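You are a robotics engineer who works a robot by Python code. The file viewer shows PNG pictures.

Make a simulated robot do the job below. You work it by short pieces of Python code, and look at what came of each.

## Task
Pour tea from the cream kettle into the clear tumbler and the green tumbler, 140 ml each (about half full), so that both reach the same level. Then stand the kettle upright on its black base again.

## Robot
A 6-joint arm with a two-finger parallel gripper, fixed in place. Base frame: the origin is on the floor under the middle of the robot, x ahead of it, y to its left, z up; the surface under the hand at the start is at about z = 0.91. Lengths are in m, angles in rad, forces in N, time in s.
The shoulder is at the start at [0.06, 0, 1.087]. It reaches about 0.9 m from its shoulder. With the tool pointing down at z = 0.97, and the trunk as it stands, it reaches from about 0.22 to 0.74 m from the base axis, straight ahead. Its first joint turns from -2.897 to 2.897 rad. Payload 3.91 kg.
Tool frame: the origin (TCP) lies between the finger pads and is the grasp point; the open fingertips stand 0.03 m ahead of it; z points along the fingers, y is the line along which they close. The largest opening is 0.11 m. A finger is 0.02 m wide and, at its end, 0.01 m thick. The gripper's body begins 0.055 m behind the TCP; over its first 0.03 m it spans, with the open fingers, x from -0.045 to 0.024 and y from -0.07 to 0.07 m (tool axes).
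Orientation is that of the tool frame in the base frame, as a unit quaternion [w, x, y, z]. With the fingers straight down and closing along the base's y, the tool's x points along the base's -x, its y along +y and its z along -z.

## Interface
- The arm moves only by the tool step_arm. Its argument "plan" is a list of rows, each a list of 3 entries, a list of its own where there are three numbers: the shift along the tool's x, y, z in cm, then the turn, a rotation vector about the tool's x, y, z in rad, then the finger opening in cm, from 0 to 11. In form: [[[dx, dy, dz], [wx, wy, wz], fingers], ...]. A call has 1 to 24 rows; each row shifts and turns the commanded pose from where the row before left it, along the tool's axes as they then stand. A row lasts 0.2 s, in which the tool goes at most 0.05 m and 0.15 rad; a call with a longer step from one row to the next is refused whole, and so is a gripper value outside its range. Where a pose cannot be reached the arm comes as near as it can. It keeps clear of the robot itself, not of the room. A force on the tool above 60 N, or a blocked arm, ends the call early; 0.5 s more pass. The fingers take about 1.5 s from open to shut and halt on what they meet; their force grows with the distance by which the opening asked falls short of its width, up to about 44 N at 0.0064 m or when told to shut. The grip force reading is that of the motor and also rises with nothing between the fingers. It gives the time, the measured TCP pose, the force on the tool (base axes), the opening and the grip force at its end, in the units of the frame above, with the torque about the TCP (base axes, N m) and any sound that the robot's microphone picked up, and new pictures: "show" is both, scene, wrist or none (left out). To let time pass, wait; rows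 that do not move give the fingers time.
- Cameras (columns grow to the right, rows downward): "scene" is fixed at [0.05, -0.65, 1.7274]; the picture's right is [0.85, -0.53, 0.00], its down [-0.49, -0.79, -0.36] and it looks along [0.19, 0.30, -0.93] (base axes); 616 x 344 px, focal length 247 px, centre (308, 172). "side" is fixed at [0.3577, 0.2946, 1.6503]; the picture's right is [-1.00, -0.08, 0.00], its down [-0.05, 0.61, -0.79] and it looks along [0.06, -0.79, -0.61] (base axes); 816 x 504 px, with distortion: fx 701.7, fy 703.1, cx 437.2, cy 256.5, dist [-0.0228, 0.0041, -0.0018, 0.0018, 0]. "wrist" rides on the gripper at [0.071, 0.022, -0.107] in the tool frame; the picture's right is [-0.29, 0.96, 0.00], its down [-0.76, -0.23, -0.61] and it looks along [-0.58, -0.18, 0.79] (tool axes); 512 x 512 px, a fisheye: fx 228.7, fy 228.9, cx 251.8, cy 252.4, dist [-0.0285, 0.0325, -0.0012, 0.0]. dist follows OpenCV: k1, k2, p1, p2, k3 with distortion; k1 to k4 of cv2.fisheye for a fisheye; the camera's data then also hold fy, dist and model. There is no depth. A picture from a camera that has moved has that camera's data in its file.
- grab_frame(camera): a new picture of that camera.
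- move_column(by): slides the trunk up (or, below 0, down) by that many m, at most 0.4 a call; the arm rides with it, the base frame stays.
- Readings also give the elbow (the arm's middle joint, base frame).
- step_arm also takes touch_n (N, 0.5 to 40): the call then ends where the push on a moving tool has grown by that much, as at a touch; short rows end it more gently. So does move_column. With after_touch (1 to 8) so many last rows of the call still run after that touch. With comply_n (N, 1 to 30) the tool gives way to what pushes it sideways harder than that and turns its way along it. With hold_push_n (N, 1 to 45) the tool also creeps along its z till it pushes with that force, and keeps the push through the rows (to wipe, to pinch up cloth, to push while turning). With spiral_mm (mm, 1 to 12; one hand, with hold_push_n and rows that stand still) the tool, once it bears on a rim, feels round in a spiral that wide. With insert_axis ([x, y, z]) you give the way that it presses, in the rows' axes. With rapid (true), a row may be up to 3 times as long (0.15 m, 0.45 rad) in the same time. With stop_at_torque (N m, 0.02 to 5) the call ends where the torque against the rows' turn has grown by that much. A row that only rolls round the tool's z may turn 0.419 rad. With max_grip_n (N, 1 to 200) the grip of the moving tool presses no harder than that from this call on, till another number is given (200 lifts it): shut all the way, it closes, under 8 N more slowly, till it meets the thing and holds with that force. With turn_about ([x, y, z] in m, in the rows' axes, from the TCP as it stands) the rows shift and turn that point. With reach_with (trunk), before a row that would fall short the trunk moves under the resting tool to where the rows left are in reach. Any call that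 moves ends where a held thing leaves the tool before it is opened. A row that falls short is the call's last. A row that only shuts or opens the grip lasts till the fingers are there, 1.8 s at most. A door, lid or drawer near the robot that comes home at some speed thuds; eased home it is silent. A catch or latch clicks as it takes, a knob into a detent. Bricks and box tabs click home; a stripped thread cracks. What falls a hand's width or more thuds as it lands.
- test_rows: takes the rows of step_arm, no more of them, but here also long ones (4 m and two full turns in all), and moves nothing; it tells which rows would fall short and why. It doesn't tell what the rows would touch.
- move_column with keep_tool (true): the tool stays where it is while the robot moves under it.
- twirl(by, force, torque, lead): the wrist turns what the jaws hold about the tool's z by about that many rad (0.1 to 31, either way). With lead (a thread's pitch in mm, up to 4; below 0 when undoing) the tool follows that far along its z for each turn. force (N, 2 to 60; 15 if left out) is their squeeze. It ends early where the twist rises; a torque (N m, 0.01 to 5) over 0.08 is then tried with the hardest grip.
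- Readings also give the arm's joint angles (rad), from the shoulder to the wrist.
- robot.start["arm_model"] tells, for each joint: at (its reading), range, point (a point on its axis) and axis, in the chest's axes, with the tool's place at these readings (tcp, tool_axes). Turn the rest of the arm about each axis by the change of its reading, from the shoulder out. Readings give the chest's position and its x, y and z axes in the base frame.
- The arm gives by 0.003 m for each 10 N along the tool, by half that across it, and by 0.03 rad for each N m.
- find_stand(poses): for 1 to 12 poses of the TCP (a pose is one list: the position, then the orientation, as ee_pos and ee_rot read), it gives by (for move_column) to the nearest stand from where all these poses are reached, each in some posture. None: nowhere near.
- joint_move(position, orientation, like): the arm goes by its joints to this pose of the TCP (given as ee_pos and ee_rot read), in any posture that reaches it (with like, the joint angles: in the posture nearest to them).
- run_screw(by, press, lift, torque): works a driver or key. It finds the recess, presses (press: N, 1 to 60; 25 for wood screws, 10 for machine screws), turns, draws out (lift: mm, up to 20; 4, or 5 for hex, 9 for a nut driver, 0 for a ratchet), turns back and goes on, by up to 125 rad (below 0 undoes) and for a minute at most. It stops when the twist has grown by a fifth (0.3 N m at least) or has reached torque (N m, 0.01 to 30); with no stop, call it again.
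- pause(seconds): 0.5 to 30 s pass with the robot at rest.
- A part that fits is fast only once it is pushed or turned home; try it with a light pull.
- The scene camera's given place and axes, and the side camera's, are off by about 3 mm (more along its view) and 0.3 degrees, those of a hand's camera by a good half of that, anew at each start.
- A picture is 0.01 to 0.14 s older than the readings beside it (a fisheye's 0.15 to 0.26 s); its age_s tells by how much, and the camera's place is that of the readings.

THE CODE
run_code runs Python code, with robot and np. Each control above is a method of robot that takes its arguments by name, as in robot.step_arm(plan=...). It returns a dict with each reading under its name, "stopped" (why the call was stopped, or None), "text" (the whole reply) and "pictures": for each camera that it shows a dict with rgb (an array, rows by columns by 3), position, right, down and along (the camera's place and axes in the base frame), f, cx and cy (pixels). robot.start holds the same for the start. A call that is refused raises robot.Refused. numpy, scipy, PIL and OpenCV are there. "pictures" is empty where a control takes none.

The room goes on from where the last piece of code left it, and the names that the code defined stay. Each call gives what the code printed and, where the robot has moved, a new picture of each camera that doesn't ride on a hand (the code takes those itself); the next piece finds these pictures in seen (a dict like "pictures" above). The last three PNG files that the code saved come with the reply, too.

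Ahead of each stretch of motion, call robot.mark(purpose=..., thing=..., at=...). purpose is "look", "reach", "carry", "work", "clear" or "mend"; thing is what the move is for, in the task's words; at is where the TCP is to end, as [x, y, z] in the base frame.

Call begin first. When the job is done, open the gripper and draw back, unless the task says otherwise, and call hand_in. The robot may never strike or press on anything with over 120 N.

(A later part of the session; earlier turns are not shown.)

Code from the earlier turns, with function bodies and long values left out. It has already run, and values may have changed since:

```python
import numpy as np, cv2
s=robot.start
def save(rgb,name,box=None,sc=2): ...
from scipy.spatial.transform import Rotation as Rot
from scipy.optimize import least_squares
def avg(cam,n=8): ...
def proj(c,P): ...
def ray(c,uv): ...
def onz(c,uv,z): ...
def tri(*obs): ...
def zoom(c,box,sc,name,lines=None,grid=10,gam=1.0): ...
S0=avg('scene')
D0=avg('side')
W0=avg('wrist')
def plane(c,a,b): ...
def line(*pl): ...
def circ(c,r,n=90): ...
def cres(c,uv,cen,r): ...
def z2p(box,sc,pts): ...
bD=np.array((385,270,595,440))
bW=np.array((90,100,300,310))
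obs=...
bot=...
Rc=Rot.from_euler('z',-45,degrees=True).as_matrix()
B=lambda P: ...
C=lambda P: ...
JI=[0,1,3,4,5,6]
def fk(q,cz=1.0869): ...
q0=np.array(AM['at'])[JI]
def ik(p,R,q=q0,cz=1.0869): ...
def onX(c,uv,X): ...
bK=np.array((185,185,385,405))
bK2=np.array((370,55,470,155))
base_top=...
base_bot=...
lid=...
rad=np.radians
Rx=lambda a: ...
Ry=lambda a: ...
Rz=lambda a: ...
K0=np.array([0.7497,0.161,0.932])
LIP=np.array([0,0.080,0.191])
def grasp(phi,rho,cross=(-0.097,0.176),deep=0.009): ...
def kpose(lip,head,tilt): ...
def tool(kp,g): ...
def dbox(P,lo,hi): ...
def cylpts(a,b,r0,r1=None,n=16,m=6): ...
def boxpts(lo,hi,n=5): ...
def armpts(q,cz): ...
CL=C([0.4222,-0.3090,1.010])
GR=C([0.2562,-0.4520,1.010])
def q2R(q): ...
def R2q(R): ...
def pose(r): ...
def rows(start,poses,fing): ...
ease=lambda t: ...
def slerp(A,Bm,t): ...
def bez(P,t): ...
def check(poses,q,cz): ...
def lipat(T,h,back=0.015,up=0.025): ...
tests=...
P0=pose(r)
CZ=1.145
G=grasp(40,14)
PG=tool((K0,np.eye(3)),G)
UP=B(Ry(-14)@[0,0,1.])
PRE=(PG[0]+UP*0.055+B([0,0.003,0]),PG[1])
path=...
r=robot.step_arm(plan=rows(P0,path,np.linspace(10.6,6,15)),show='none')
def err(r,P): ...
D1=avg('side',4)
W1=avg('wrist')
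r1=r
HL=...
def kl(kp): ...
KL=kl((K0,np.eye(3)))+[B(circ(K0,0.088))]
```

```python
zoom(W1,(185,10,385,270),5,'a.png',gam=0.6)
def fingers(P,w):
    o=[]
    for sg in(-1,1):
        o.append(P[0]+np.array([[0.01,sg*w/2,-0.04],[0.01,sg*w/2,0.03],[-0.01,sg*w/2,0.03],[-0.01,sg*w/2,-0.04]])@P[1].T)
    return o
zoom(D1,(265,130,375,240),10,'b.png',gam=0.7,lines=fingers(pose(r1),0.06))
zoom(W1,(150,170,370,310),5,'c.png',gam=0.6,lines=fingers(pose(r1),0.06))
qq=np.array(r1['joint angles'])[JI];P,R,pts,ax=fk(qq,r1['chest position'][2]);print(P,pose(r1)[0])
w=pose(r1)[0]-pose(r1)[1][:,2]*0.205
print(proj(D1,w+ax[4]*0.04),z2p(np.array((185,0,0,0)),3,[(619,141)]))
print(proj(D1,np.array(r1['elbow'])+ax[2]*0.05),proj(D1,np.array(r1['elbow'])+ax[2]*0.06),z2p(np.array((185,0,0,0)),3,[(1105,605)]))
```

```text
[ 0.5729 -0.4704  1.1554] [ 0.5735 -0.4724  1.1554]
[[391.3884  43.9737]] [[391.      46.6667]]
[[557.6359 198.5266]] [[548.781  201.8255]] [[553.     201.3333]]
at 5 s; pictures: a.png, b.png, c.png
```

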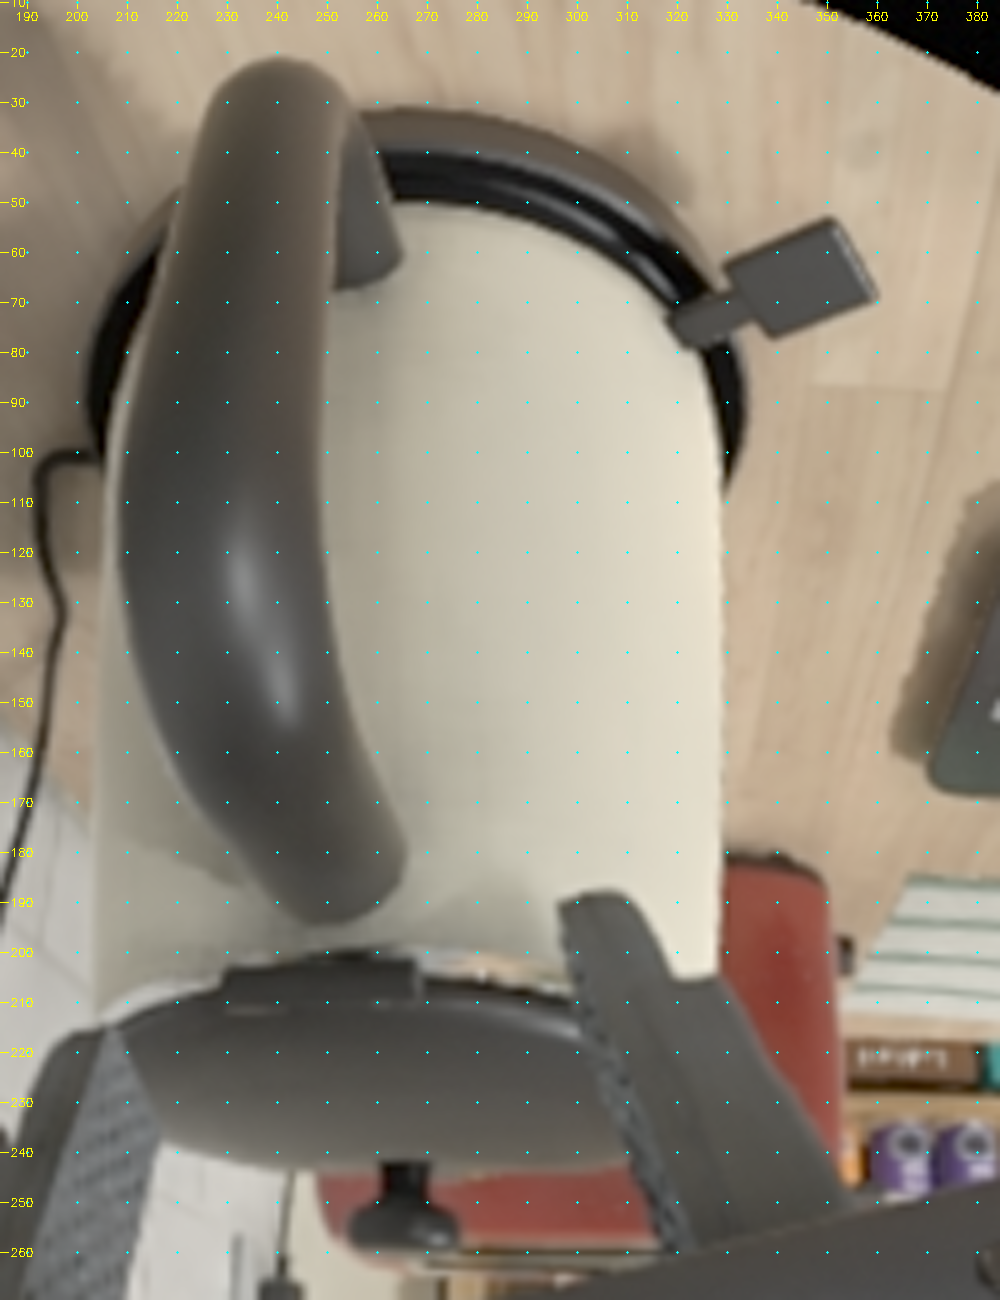

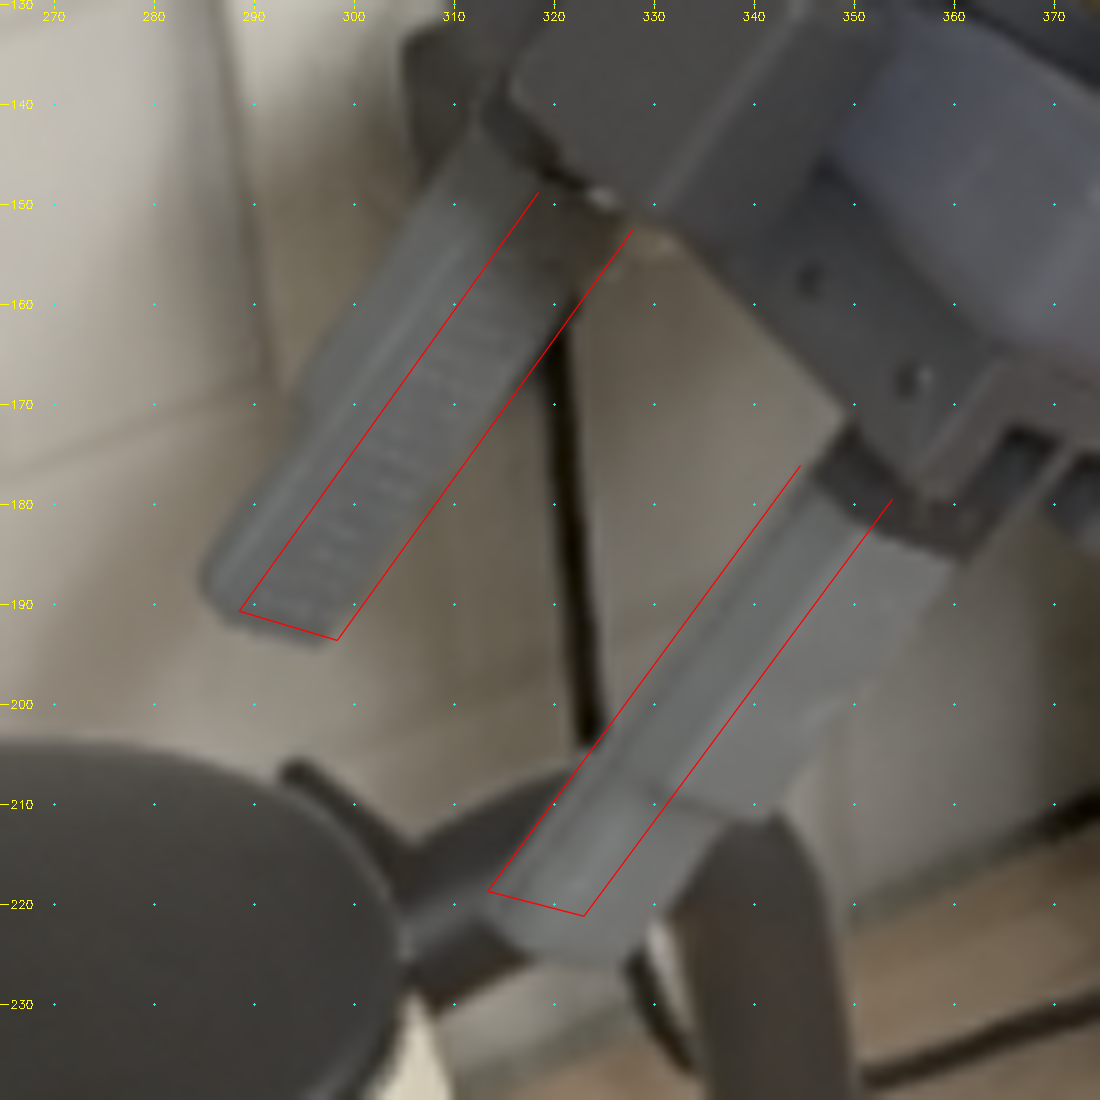

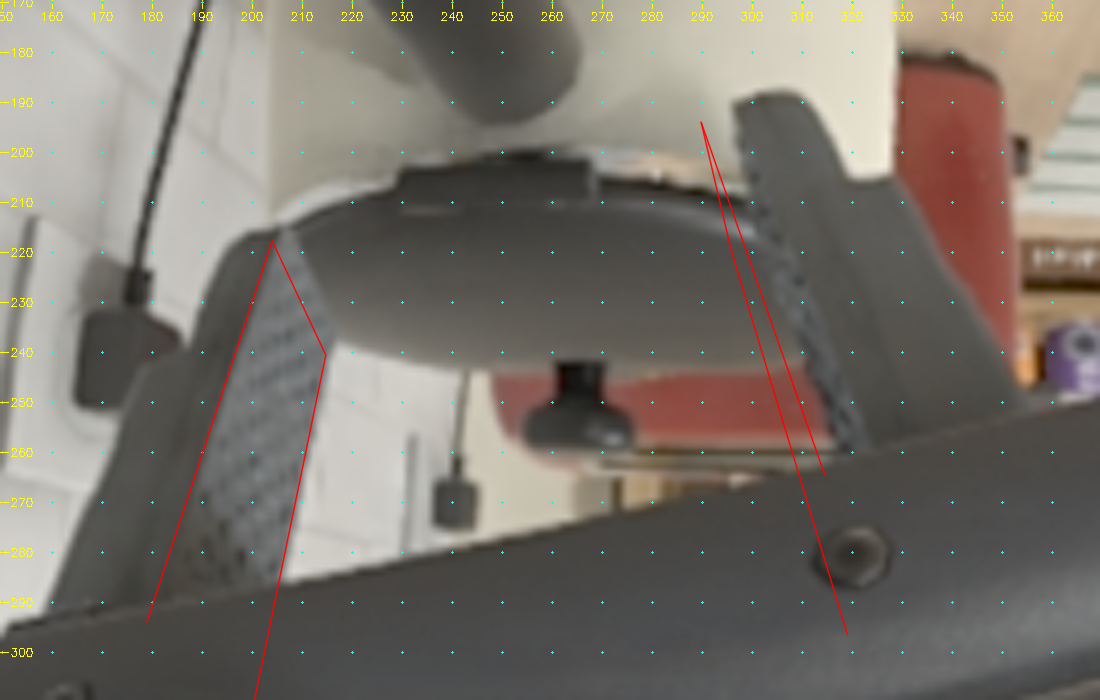

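```python
def corr(c,x):
    A=np.array([c['right'],c['down'],c['along']]).T
    d=dict(c);d['position']=c['position']+A@x[:3];A2=A@Rot.from_rotvec(x[3:]).as_matrix()
    d['right'],d['down'],d['along']=A2.T;return d
cams0=dict(D=D0,S=S0,W0=W0,W1=W1)
bA=np.array((185,10,0,0));bB=np.array((265,130,0,0));bC=np.array((150,170,0,0))
T0=pose(s);T1=pose(r1)
tp=lambda T,p:T[0]+T[1]@np.array(p)
PT=dict(sw1=dict(D=(360.5,344),S=(381,128.5),W0=(227,245.5),W1=z2p(bA,5,[(832,219)])[0]),
 sw2=dict(D=(354,356),S=(379,123),W0=(238.5,245),W1=z2p(bA,5,[(879,298)])[0]),
 knob=dict(D=(246.8,218),S=(439,75.5),W1=(265.3,255.7)),
 knot1=dict(D=(422.5,282),W0=(144.5,232)),knot2=dict(D=(611,288.5),S=(322.5,233),W0=(81.5,115.7)),
 spout=dict(D=(201,256),S=(434.3,64.6)))
names=list(PT)
X0=np.concatenate([tri(*[(cams0[k],np.array(v)) for k,v in PT[n].items()])[0] for n in names])
def cpx(c,uv,cen,r):
    q=proj(c,circ(cen,r,360));a=q[:-1];d=q[1:]-a;o=[]
    for p in uv:
        i=np.argmin(((a+d/2-p)**2).sum(1));v=p-a[i];o.append((d[i,0]*v[1]-d[i,1]*v[0])/np.linalg.norm(d[i]))
    return np.array(o)
def conepx(c,uv,cen,z0,r0,z1,r1):
    d=ray(c,uv);t=np.linspace(0.05,1.3,2500);o=[]
    for v in d:
        P=c['position']+np.outer(t,v);e=np.hypot(*(P[:,:2]-cen[:2]).T)-(r0+(r1-r0)*(P[:,2]-z0)/(z1-z0));i=e.argmin();o.append(e[i]/t[i]*c['f'])
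    return np.array(o)
sil=dict(D=z2p(bK,5,[(153,480),(167,620),(180,740),(628,290),(665,410),(700,525)]),S=z2p(bK2,10,[(420,275),(380,328),(770,490),(700,600)]),W1=z2p(bA,5,[(95,950),(97,750),(103,520),(722,900),(723,700),(723,520)]))
key={id(D0):'D',id(S0):'S',id(W0):'W0'}
def res(x,show=False):
    cs=dict(D=corr(D0,x[:6]),S=corr(S0,x[6:12]),W0=corr(W0,x[12:18]),W1=corr(W1,x[12:18]));o={}
    o['prior']=x[:18]/np.r_[[.003,.003,.005],[.005]*3,[.003,.003,.005],[.005]*3,[.002,.002,.003],[.003]*3]
    kx,ky,zt,zb,rb,r0,r1_,zl,rl,cx,cy,gx,gy,zr,rr,rbot=x[18:34];X=x[34:].reshape(-1,3)
    for n,P in zip(names,X):o[n]=np.concatenate([proj(cs[k],P)[0]-v for k,v in PT[n].items()])/0.5
    o['knotz']=(X[3:5,2]-zt)/0.0003
    o['fing']=np.concatenate([proj(cs[k],P)[0]-uv for k,P,uv in [
      ('W1',tp(T1,(0.01,-0.03,0.03)),z2p(bC,5,[(287,227)])[0]),('W1',tp(T1,(-0.01,-0.03,0.03)),z2p(bC,5,[(336,341)])[0]),('W1',tp(T1,(0.01,0.03,0.03)),z2p(bC,5,[(731,101)])[0]),
      ('W0',tp(T0,(0.01,-0.055,0.03)),z2p(bW,5,[(429,623)])[0]),('W0',tp(T0,(-0.01,-0.055,0.03)),z2p(bW,5,[(487,723)])[0]),('W0',tp(T0,(0.01,0.055,0.03)),np.array((332,181))),
      ('D',tp(T1,(0.01,-0.03,0.03)),z2p(bB,10,[(324,650)])[0]),('D',tp(T1,(-0.01,-0.03,0.03)),z2p(bB,10,[(226,622)])[0]),('D',tp(T1,(-0.01,0.03,0.03)),z2p(bB,10,[(479,908)])[0]),
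      ('D',tp(T0,(0,0.065,0.03)),z2p(bD,6,[(663,210)])[0])]])/0.8
    o['bt']=np.concatenate([cpx(cs[key[id(c)]],uv,(kx,ky,zb),rb) for c,uv in base_top]+[cpx(cs['W1'],z2p(bA,5,[(420,150),(550,178),(660,250),(746,400),(86,390),(120,290)]),(kx,ky,zb),rb)])/1.0
    o['bb']=np.concatenate([cpx(cs[key[id(c)]],uv,(kx,ky,zt+0.001),rb) for c,uv in base_bot]+[cpx(cs['W1'],z2p(bA,5,[(410,107),(550,137),(660,212)]),(kx,ky,zt+0.001),rb)])/1.0
    o['sil']=np.concatenate([conepx(cs[k],uv,np.array([kx,ky]),0.95,r0,1.1,r1_) for k,uv in sil.items()])/0.4
    o['lid']=np.concatenate([cpx(cs[key[id(c)]],uv,(kx,ky,zl),rl) for c,uv in lid])/1.2
    for n,cc in(('clear',(cx,cy)),('green',(gx,gy))):
        o[n]=np.concatenate([cpx(cs[key[id(c)]],uv,(*cc,zr),rr) for c,uv in obs[n]]+[cpx(cs['D'],bot[n],(*cc,zt),rbot)])/0.4
    if show:
        for k,v in o.items():print(k,v.round(1))
    return np.concatenate(list(o.values()))
x0=np.r_[np.zeros(18),0.644,-0.416,0.91,0.932,0.088,0.079,0.06,1.125,0.06,0.422,-0.309,0.256,-0.452,1.01,0.035,0.0263,X0]
sol=least_squares(res,x0,x_scale=0.003,diff_step=None,loss='soft_l1');res(sol.x,True);x=sol.x
print(x[:18].reshape(3,6));print(x[18:34]);print('K',C(np.r_[x[18:20],x[21]]));print(dict(zip(names,C(x[34:].reshape(-1,3)))))
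CAL=dict(side=x[:6],scene=x[6:12],wrist=x[12:18])
```

```text
prior [ 0.3 -0.4  0.  -0.2  0.1  0.1 -0.2  0.   0.3 -0.2 -0.2  0.4 -1.3  0.7  0.2 -1.8  0.9  0.5]
sw1 [ 0.2  0.2  0.8  0.5  0.2  0.5  0.2 -0.1]
sw2 [-0.3 -0.3 -0.8  0.4  0.6  0.4  0.2 -0.4]
knob [-0.1  0.2 -0.6  0.4 -0.2  0.3]
knot1 [ 0.7 -0.1  0.5  0.9]
knot2 [ 0.1  0.6  0.6 -0.1 -0.5  0. ]
spout [ 0.3  0.3  1.5 -0.6]
knotz [-0.1  0.1]
fing [-0.4 -1.1  0.6 -0.7 -3.5  0.6  1.7 -1.2  1.7  0.6 -3.1  0.5  0.1 -0.9  0.1 -1.  -0.4 -1.7  0.4  0.2]
bt [ 0.4  0.1  0.5  0.3  0.1 -0.1  1.   1.2  0.1 -0.4  0.4  0.3 -0.4 -1.6  0.4  0.1 -0.2]
bb [ 0.2  0.1 -0.2 -1.  -1.7 -0.9 -0.1 -0.6 -0.3 -0.   1.1  0.2 -0.7]
sil [ 0.7  0.3 -0.5 -0.1  0.7  1.2 -0.2 -0.5 -0.2 -0.7 -0.4 -0.6  0.4  0.9 -1.2 -0.3]
lid [-0.5  0.9  0.7 -0.1 -0.2 -0.5  1.   0.6 -0.3 -0.2 -0.4  0.5 -0.5 -0.6 -0.1  0.3]
clear [-0.7 -0.6 -0.7  1.   2.  -0.5  0.6 -0.2  0.3  0.4  0.7  1.  -2.2 -0.6 -0.5 -1.8 -0.8 -0.1 -1.5 -0.9  0.2]
green [ 0.5  0.3  0.2 -0.9  0.4  0.1 -1.4  1.   0.4  0.2  0.9  0.9  0.   0.  -0.1  0.5  1.5  1.3  1.   0.2]
[[ 0.001  -0.0011  0.0001 -0.0009  0.0005  0.0007]
 [-0.0007  0.0001  0.0013 -0.0009 -0.0009  0.0019]
 [-0.0025  0.0015  0.0007 -0.0054  0.0027  0.0016]]
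[ 0.6418 -0.4172  0.9103  0.9333  0.0883  0.0797  0.0618  1.1243  0.0596  0.4206 -0.3093  0.2549 -0.452   1.0103  0.0347  0.0264]
K [0.7488 0.1588 0.9333]
{'sw1': array([0.6467, 0.0856, 0.9485]), 'sw2': array([0.6339, 0.1062, 0.9489]), 'knob': array([0.7497, 0.1708, 1.1477]), 'knot1': array([ 0.7294, -0.0962,  0.9102]), 'knot2': array([ 0.5172, -0.3166,  0.9103]), 'spout': array([0.7476, 0.2393, 1.123 ])}
at 5 s; pictures: none, as the robot has not moved
```

```python
Dc,Sc,Wc=corr(D0,CAL['side']),corr(S0,CAL['scene']),corr(W1,CAL['wrist'])
def look(cam,n=4): return corr(avg(cam,n),CAL[cam])
K0=C(np.r_[x[18:20],0.932]);CL=C([0.4206,-0.3093,1.0103]);GR=C([0.2549,-0.452,1.0103])
from scipy.interpolate import CubicSpline
hs=[(Dc,z2p(bK,5,[(620,142),(660,117),(715,101),(770,113),(805,150),(822,220),(835,310),(846,410),(838,480),(805,528),(750,570),(620,223),(665,198),(712,180),(738,190),(750,230),(765,330),(778,420),(765,465),(720,503)])),
 (Wc,z2p(bA,5,[(250,885),(185,790),(135,670),(117,550),(125,420),(155,300),(190,175),(225,88),(285,57),(340,85),(383,170),(400,240),(333,290),(320,420),(323,550),(343,680),(380,790),(403,840)])),
 (Sc,z2p(bK2,10,[(566,520),(648,520),(562,600),(645,600),(530,690),(600,735),(460,780),(520,820)]))]
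ang=rad([0,30,60,90])
def hline(p):
    X,z0,z1,ya,yb,yc,za,zb_,yd,ye,zc,zd=p[:12]
    P=np.array([(-0.058,z0),(-0.085,z1),(-0.102,za),(ya,zb_),(yb,1.08),(yc,1.04),(yd,1.0),(ye,0.98),(-0.104,zc),(-0.076,zd)])
    sL=np.r_[0,np.cumsum(np.linalg.norm(np.diff(P,axis=0),axis=1))];Q=CubicSpline(sL,P,bc_type='natural')(np.linspace(0,sL[-1],500))
    return np.c_[X*Q[:,0]/-0.12,Q[:,0],Q[:,1]-0.932]
def hres(p):
    L=B(K0+hline(p));o=[]
    for c,uv in hs:
        for d in ray(c,uv):
            v=L-c['position'];n=v-np.outer(v@d,d);e=np.linalg.norm(n,axis=1);i=e.argmin();nx=abs(C(n[i]/e[i])[0])
            o.append((e[i]-np.sqrt((p[12]*nx)**2+p[13]**2*(1-nx*nx)))*1000)
    return np.r_[o,(p[7]-1.098)*300]
hr=least_squares(hres,[0,1.105,1.108,-0.116,-0.122,-0.124,1.107,1.098,-0.125,-0.12,0.97,0.965,0.011,0.01],x_scale=0.002,loss='soft_l1',f_scale=0.5);print(hr.x,hr.fun.round(1))
HL=hline(hr.x)[::10]
import matplotlib;matplotlib.use('Agg');import matplotlib.pyplot as plt
```

```text
[ 0.0005  1.1047  1.1061 -0.1162 -0.1227 -0.1249  1.1053  1.0981 -0.1259 -0.1225  0.9672  0.9637  0.0115  0.0098] [-1.7 -0.1  0.1 -0.3  0.4 -0.   0.4  0.1  0.3  0.5 -0.2  0.1 -0.4  0.3  1.   0.2 -0.  -0.5 -0.6  0.3  0.9  0.5  0.4  0.4  0.8  0.2 -0.3 -0.8 -0.1 -1.1  0.4
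  0.  -4.4 -0.3 -0.  -0.3 -0.5 -0.2  0.1 -0.6  0.  -0.6  1.1  0.3  1.4 -2.3  0. ]
Traceback (most recent call last):
  File "code15", line 24, in <module>
    import matplotlib;matplotlib.use('Agg');import matplotlib.pyplot as plt
    ^^^^^^^^^^^^^^^^^
ModuleNotFoundError: No module named 'matplotlib'
at 5 s; pictures: none, as the robot has not moved
```

```python
G=grasp(40,14,cross=(-0.097,0.1737),deep=0.008);PG=tool((K0,np.eye(3)),G)
cur=pose(r)
def lin(A,Bp,n,f=ease): return [(A[0]+(Bp[0]-A[0])*f(t),slerp(A[1],Bp[1],f(t))) for t in np.linspace(0,1,n+1)[1:]]
path=lin(cur,PG,6)
print(check(path,qq,CZ)[:,-2].round(3))
r=robot.step_arm(plan=rows(cur,path,[6,6,5.5,5,4.5,4]),touch_n=8,show='none');print(r['text']);print(err(r,PG))
W2=look('wrist');D2=look('side');r2=r
KL=kl((K0,np.eye(3)))
zoom(W2,(0,0,512,512),2,'a.png',lines=KL+fingers(pose(r),r['grip_width']),grid=0,gam=0.7)
zoom(D2,(250,30,470,270),5,'b.png',gam=0.7,grid=0)
zoom(look('scene'),(370,55,490,175),8,'c.png',grid=0)
```

```text
[0.017 0.016 0.015 0.014 0.013 0.013]
clock: 8.4
ee_pos: [0.5776, -0.4782, 1.102]
ee_rot: [0.356, -0.395, 0.846, 0.023]
ft_force: [0.6, -0.1, -0.6]
wrist_torque: [0.03, 0.02, 0.02]
grip_width: 0.0403
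finger_force: 0.1
joint angles: [0.941, 1.258, 0.0, 0.312, 0.726, 1.482, -1.848]
elbow: [0.2563, -0.2736, 1.2859]
joints allow a turn about the tool's z of: [4.712, -1.047]
trunk travel left (down, up): [-0.587, 0.003]
chest position: [0.001, -0.0004, 1.1442]
chest axes: [[1.0, 0.0, -0.0007], [0.0, 1.0, 0.0009], [0.0007, -0.0009, 1.0]]
(array([-3.6885,  3.3293,  2.2463]), array([-0.1831, -0.0379, -0.0951]))
at 8 s; pictures: scene, side, a.png, b.png, c.png
```

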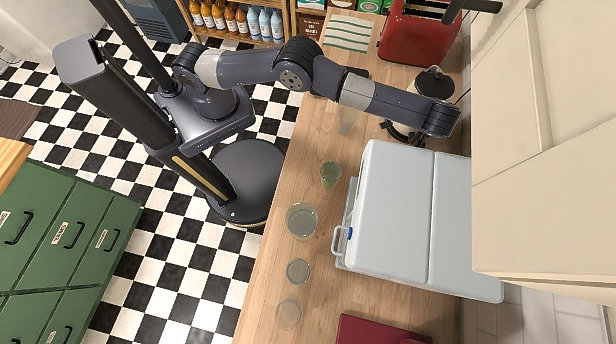

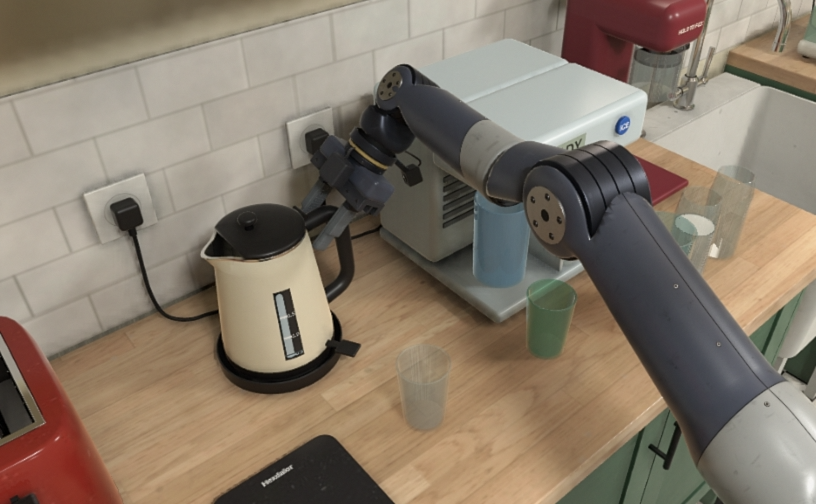

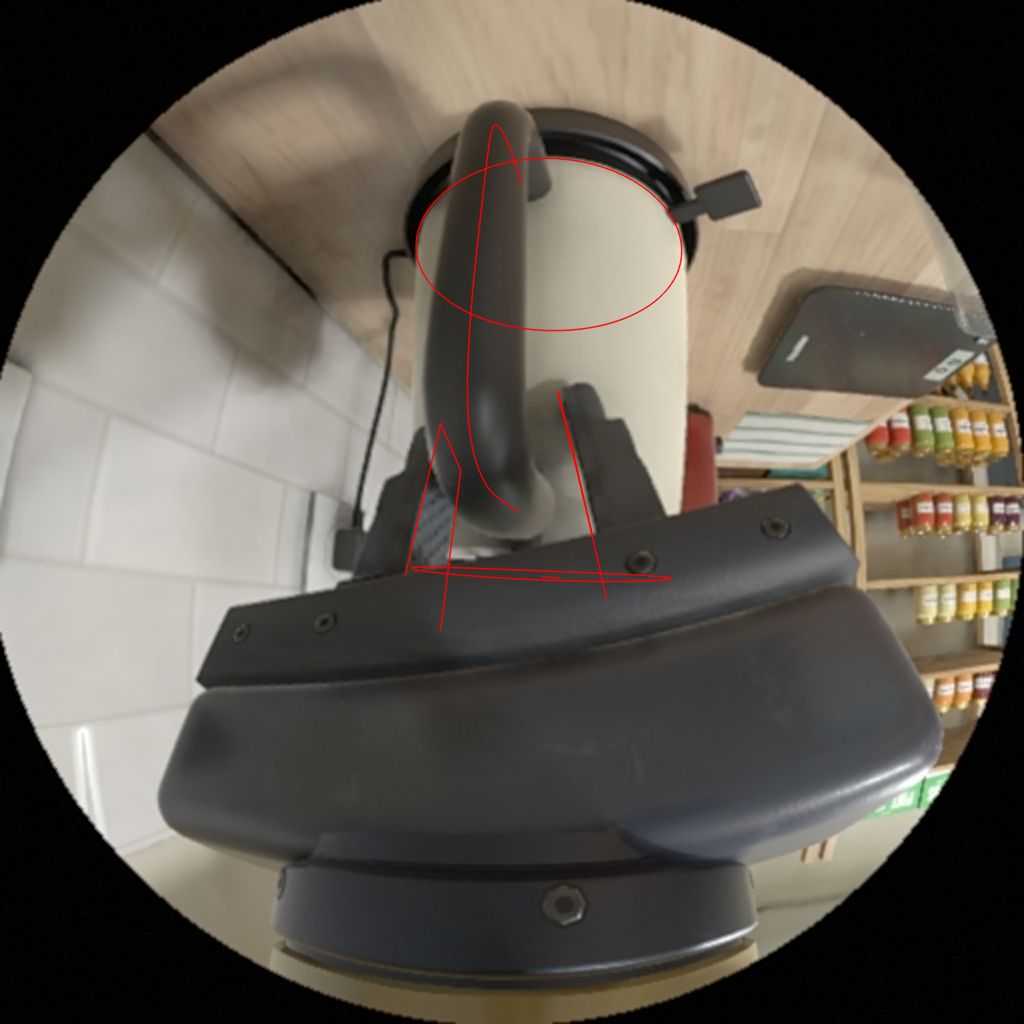

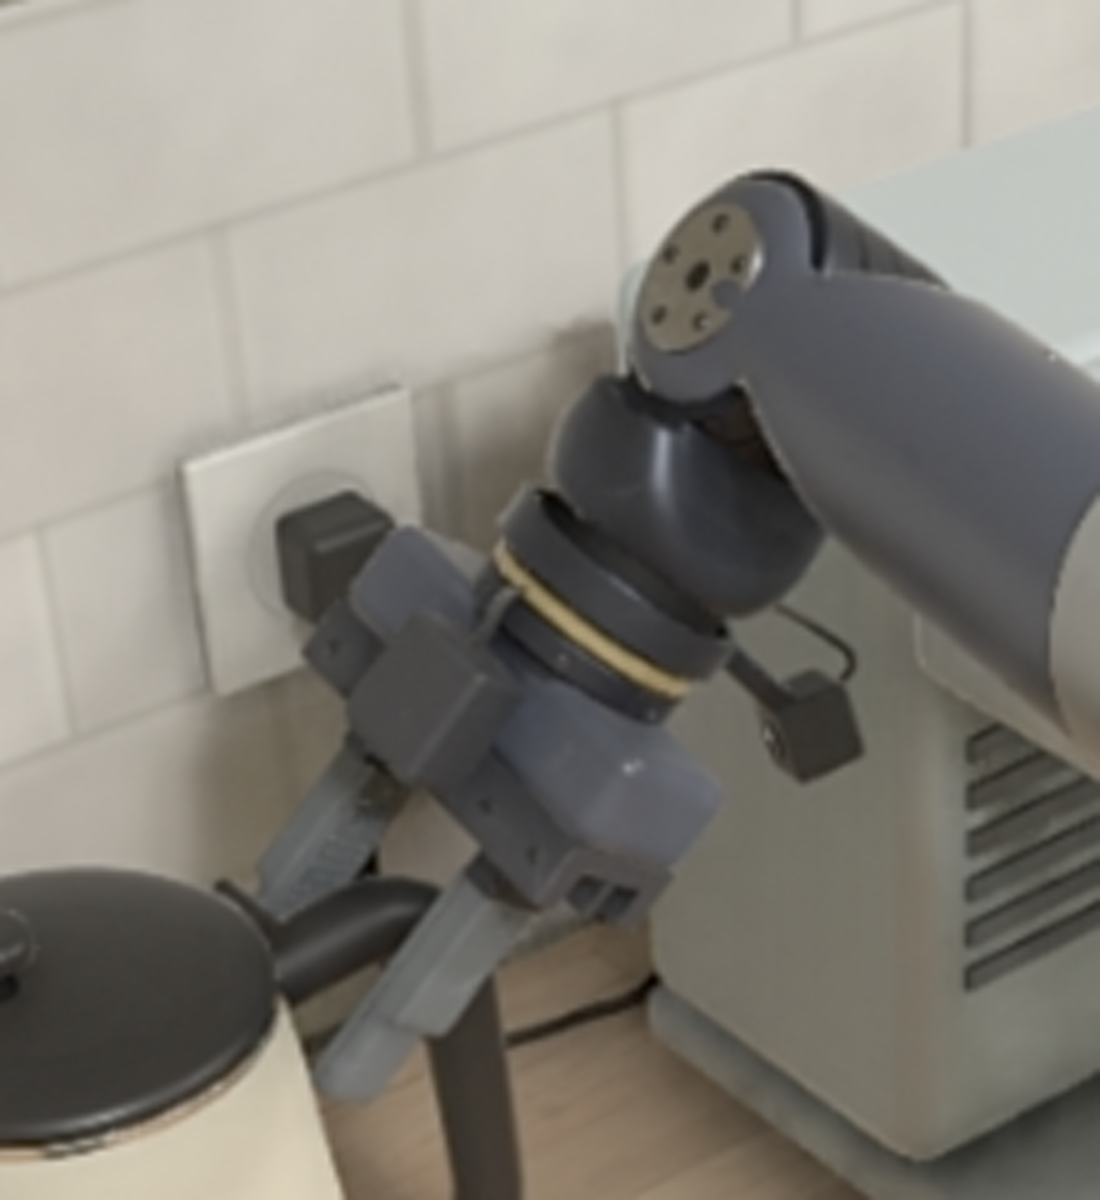

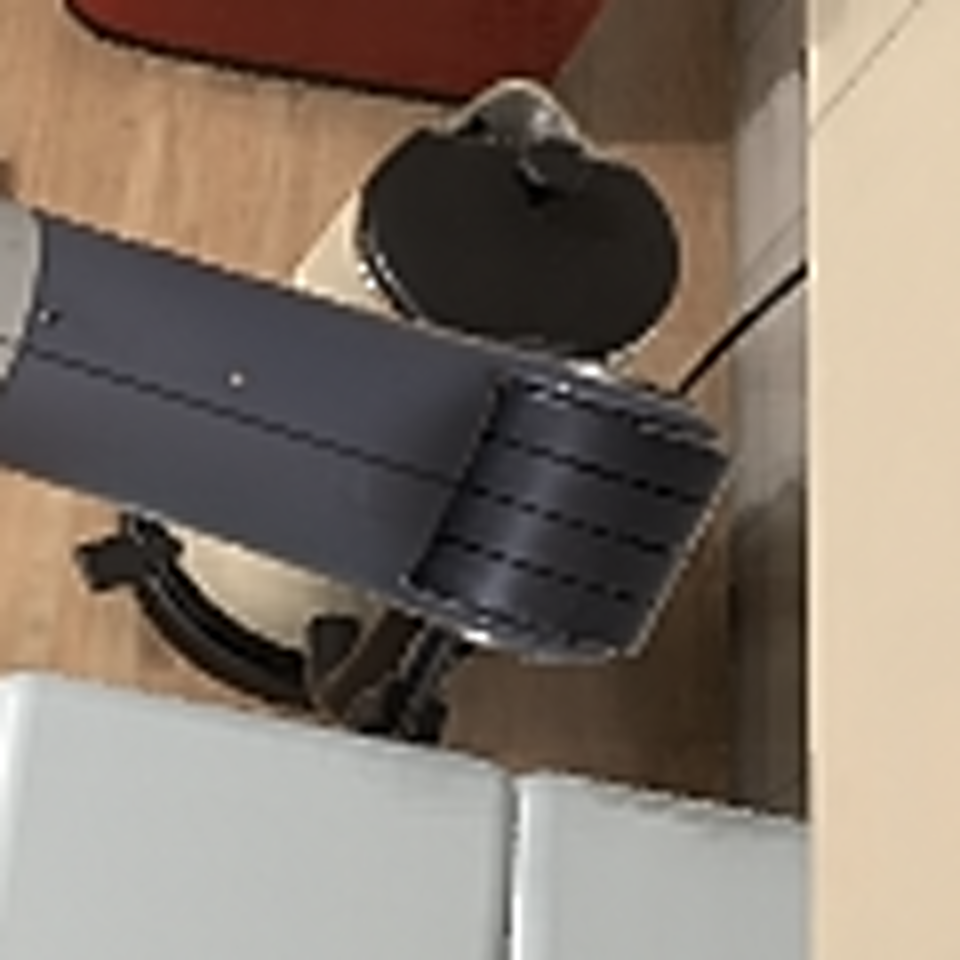

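```python
from scipy.ndimage import map_coordinates
HF=hline(hr.x)
RW=lambda z:0.0797+(0.0618-0.0797)*(z-0.018)/0.15
def silpts(o,hrange=(120,400),zr=(0.03,0.16)):
    # silhouette points (kettle frame) seen from o, with outward normals
    P=[];N=[];tag=[]
    for i in range(hrange[0],hrange[1],14):
        t=HF[i+1]-HF[i-1];t/=np.linalg.norm(t);ex=np.array([1.,0,0]);ey=np.cross(t,ex);a,b=hr.x[12:14]
        v=o-HF[i];u=np.array([v@ex/a,v@ey/b]);n=np.linalg.norm(u)
        if n<3:continue
        for sg in(-1,1):
            th=np.arctan2(u[1],u[0])+sg*np.arccos(1/n);d=a*np.cos(th)*ex+b*np.sin(th)*ey;P.append(HF[i]+d);N.append(d/np.linalg.norm(d));tag.append(0)
    for z in np.linspace(*zr,10):
        for sg in(-1,1):
            th=np.arctan2(o[1],o[0])+sg*np.arccos(np.clip(RW(o[2])/np.hypot(*o[:2]),-1,1));n=np.array([np.cos(th),np.sin(th),0]);P.append(n*RW(z)+[0,0,z]);N.append(n+[0,0,0.12]);tag.append(1)
    return np.array(P),np.array(N),np.array(tag)
def edges(c,kp,w=5,**kw):
    o=kp[1].T@(C(c['position'])-kp[0]);P,N,tag=silpts(o,**kw)
    u=proj(c,B(kp[0]+P@kp[1].T));n=proj(c,B(kp[0]+(P+N*0.001)@kp[1].T))-u;n/=np.linalg.norm(n,axis=1)[:,None]
    t=np.arange(-w,w+0.01,0.1);U=[]
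    for a,b in zip(u,n):
        f=lambda t:np.array([map_coordinates(c['rgb'][...,k],[(a[1]+t*b[1]),(a[0]+t*b[0])],order=1) for k in range(3)])
        g=np.linalg.norm(f(t+0.8)-f(t-0.8),axis=0);U.append(a+b*t[g.argmax()])
    return P,np.array(U),n,tag
SW=C(x[34:].reshape(-1,3))[:2]-K0;KNOB=C(x[40:43])-K0;TIP=C(x[49:52])-K0;print(SW,KNOB,TIP)
def fitk(views,kp,pts=(),rotw=0.0,ws=(6,3,2)):
    kp0=kp
    for w in ws:
        E=[(c,)+edges(c,kp,w,**kw) for c,kw in views]
        mk=lambda p:(kp[0]+p[:3],Rot.from_rotvec(p[3:]).as_matrix()@kp[1])
        def f(p):
            k=mk(p);return np.concatenate([((proj(c,B(k[0]+P@k[1].T))-U)*n).sum(1) for c,P,U,n,t in E]+[2*(proj(c,B(k[0]+k[1]@P))[0]-uv) for c,P,uv in pts]+[rotw*Rot.from_matrix(k[1]@kp0[1].T).as_rotvec()])
        so=least_squares(f,np.zeros(6),x_scale=0.01,loss='cauchy',f_scale=1.0);kp=mk(so.x)
    return kp,np.median(np.abs(so.fun))
kp,e=fitk([(W2,dict(zr=(0.03,0.12)))],(K0,np.eye(3)),pts=[(W2,SW[0],(373,84.7)),(W2,SW[1],(380.8,102))],rotw=1000)
print((kp[0]-K0)*1000,np.degrees(Rot.from_matrix(kp[1]).as_rotvec()),e)
print('tcp in kettle',kp[1].T@(C(pose(r)[0])-kp[0]),'want',G[0])
zoom(D2,(280,170,380,270),10,'b.png',gam=0.7,lines=fingers(pose(r),r['grip_width']))
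```

```text
[[-0.1021 -0.0732  0.0165]
 [-0.1148 -0.0526  0.0169]] [0.001  0.012  0.2157] [-0.0011  0.0805  0.191 ]
[-1.271   0.6218 -0.3241] [-0.004   0.0161  0.0127] 0.5398287337925768
tcp in kettle [-0.001  -0.0892  0.1703] want [ 0.0015 -0.0919  0.1678]
at 8 s; pictures: b.png
```

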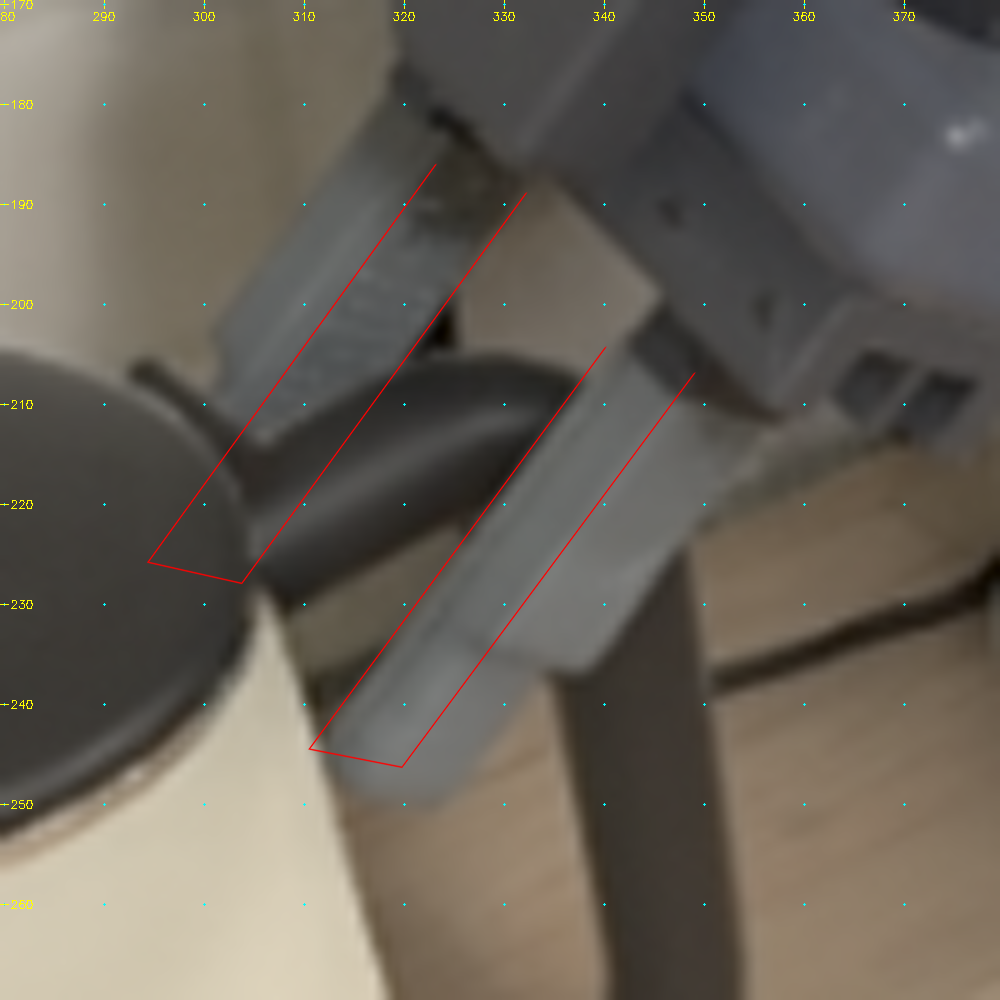

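```python
rb=robot.pause(seconds=1.5);print(rb['text']);print({k:v for k,v in rb.items() if 'force' in k or 'torque' in k})
cur=pose(r);tgt=(cur[0]+B([0.0024,-0.0022,-0.0023]),cur[1])
r=robot.step_arm(plan=rows(cur,[tgt,tgt,tgt,tgt],[3.4,2.8,0,0]),show='none');print(r['text']);print(err(r,PG))
W3=look('wrist');D3=look('side');r3=r
kp,e=fitk([(W3,dict(zr=(0.03,0.12))),(D3,{})],(K0,np.eye(3)),rotw=50)
print((kp[0]-K0)*1000,np.degrees(Rot.from_matrix(kp[1]).as_rotvec()),e)
zoom(W3,(150,30,400,300),4,'a.png',grid=0,gam=0.7)
zoom(D3,(185,165,385,405),4,'b.png',gam=0.7,grid=0)
```

```text
clock: 9.9
ee_pos: [0.5776, -0.4786, 1.102]
ee_rot: [0.356, -0.396, 0.846, 0.023]
ft_force: [0.3, -0.2, -0.2]
mean force: [0.18, -0.07, 0.19]
wrist_torque: [0.02, -0.01, 0.0]
grip_width: 0.0403
finger_force: 0.0
joint angles: [0.941, 1.262, 0.0, 0.309, 0.726, 1.484, -1.848]
elbow: [0.2585, -0.2713, 1.2842]
trunk travel left (down, up): [-0.587, 0.003]
chest position: [0.0011, -0.0005, 1.1442]
chest axes: [[1.0, 0.0, -0.0008], [0.0, 1.0, 0.0009], [0.0008, -0.0009, 1.0]]
{'ft_force': [0.3, -0.2, -0.2], 'mean force': [0.18, -0.07, 0.19], 'wrist_torque': [0.02, -0.01, 0.0], 'finger_force': 0.0}
clock: 11.2
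ee_pos: [0.5782, -0.4838, 1.0988]
ee_rot: [0.357, -0.394, 0.847, 0.024]
ft_force: [1.3, 1.5, -0.6]
mean force: [0.15, 0.14, -0.11]
wrist_torque: [0.03, -0.03, -0.09]
grip_width: 0.0243
finger_force: 43.6
joint angles: [0.942, 1.286, 0.0, 0.267, 0.726, 1.499, -1.834]
elbow: [0.2563, -0.2741, 1.2768]
joints allow a turn about the tool's z of: [4.712, -1.047]
trunk travel left (down, up): [-0.587, 0.003]
chest position: [0.0011, -0.0005, 1.1442]
chest axes: [[1.0, 0.0, -0.0008], [0.0, 1.0, 0.001], [0.0008, -0.001, 1.0]]
(array([ 0.6956, -0.2062, -0.9537]), array([-0.0499,  0.0841, -0.199 ]))
[ 0.9259 -0.434  -1.7867] [-0.1599 -0.0436  0.1039] 0.43370831786083347
at 11 s; pictures: scene, side, a.png, b.png
```

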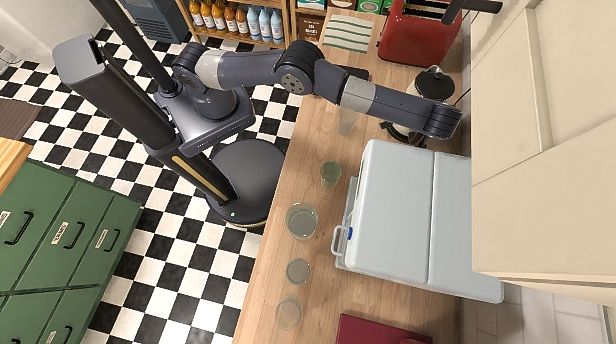

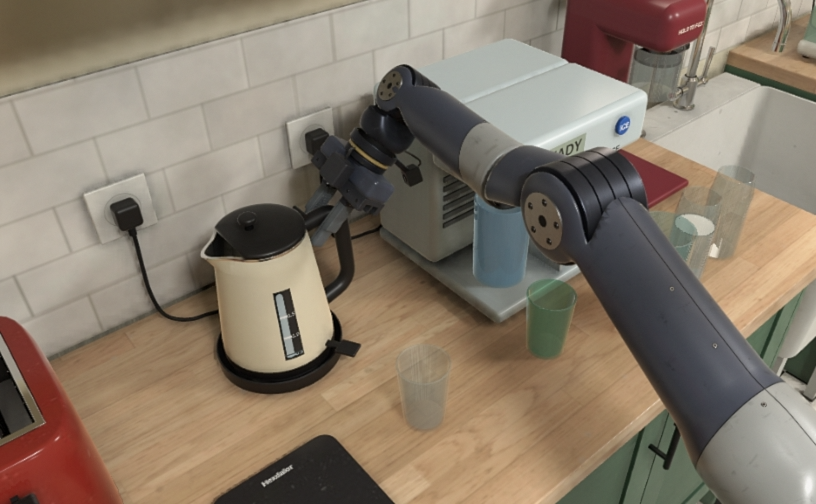

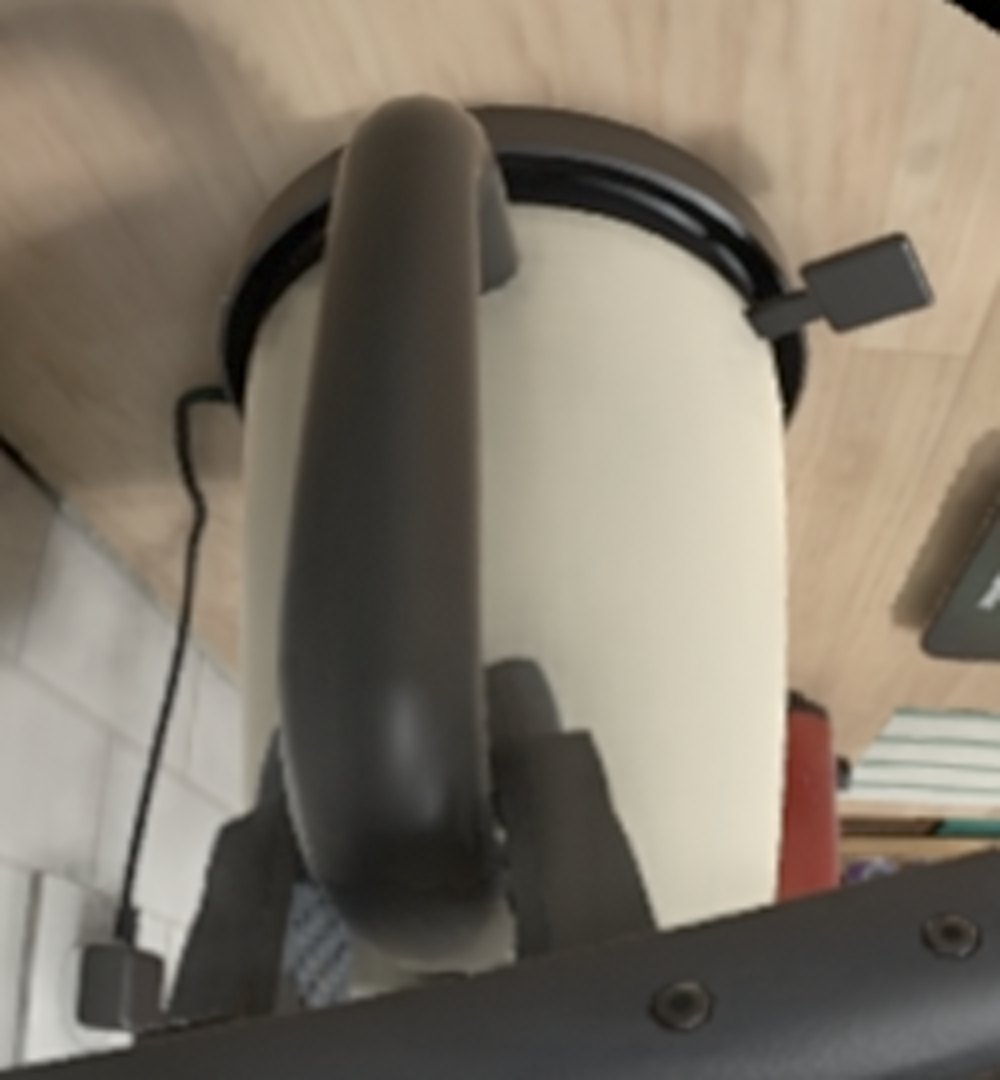

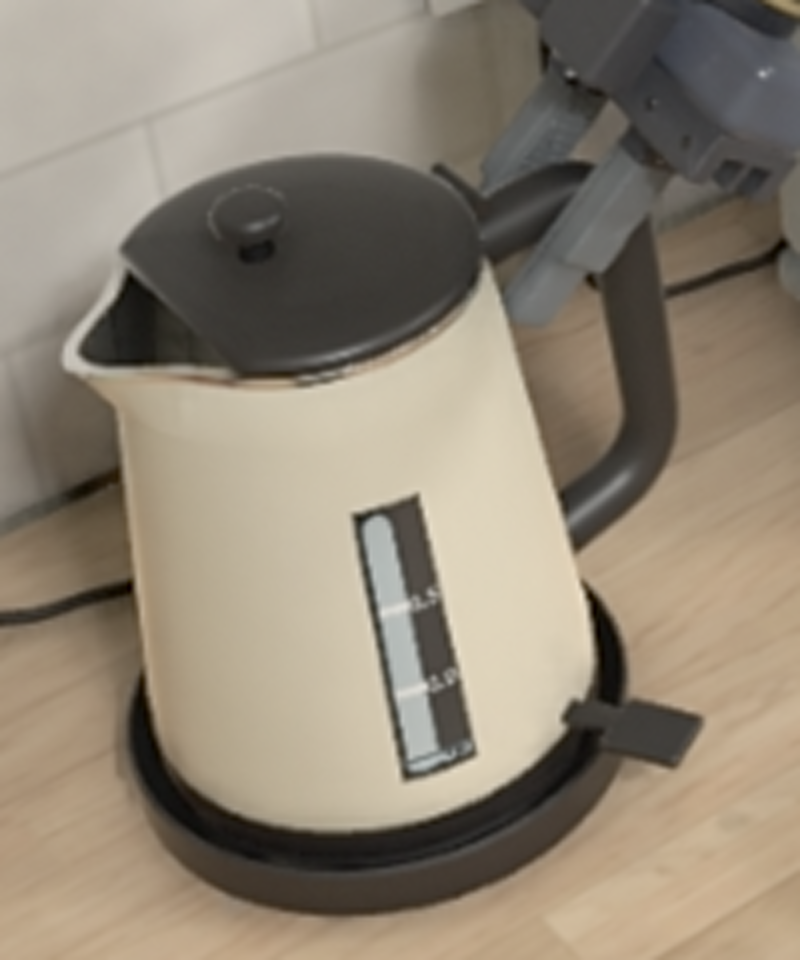

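```python
cur=pose(r);PGr=cur
def rel(kp,r): p,R=pose(r);return kp[1].T@(C(p)-kp[0]),kp[1].T@Rc.T@R
def kfrom(r,g): p,R=pose(r) if isinstance(r,dict) else r;Rk=Rc.T@R@g[1].T;return C(p)-Rk@g[0],Rk
G3=rel(kp,r)
tgt=(cur[0]+[0,0,0.03],Rc@Rx(1.8)@Rc.T@cur[1])
robot.mark(purpose='carry',thing='cream kettle',at=tgt[0].tolist())
r=robot.step_arm(plan=rows(cur,lin(cur,tgt,7)+[tgt]*3,0),show='none');print(r['text']);print(err(r,tgt))
W4=look('wrist');D4=look('side');r4=r
zoom(W4,(150,30,400,300),4,'a.png',grid=0,gam=0.7,lines=kl(kfrom(r,G3)))
zoom(D4,(185,165,385,405),4,'b.png',gam=0.7,grid=0,lines=kl(kfrom(r,G3)))
```

```text
clock: 14.2
ee_pos: [0.5788, -0.4841, 1.1278]
ee_rot: [0.367, -0.393, 0.843, 0.03]
ft_force: [-0.2, 0.2, -13.8]
mean force: [-0.16, 0.69, -11.8]
wrist_torque: [-0.2, 0.51, 0.03]
grip_width: 0.0241
finger_force: 44.1
joint angles: [0.949, 1.292, 0.0, 0.178, 0.75, 1.573, -1.782]
elbow: [0.2586, -0.2789, 1.275]
joints allow a turn about the tool's z of: [4.712, -1.222]
trunk travel left (down, up): [-0.587, 0.003]
chest position: [0.0026, -0.001, 1.1447]
chest axes: [[1.0, 0.0, -0.0015], [0.0, 1.0, 0.0015], [0.0015, -0.0015, 1.0]]
(array([ 0.6364,  0.2121, -1.    ]), array([-0.4246,  0.1544,  0.3037]))
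at 14 s; pictures: scene, side, a.png, b.png
```

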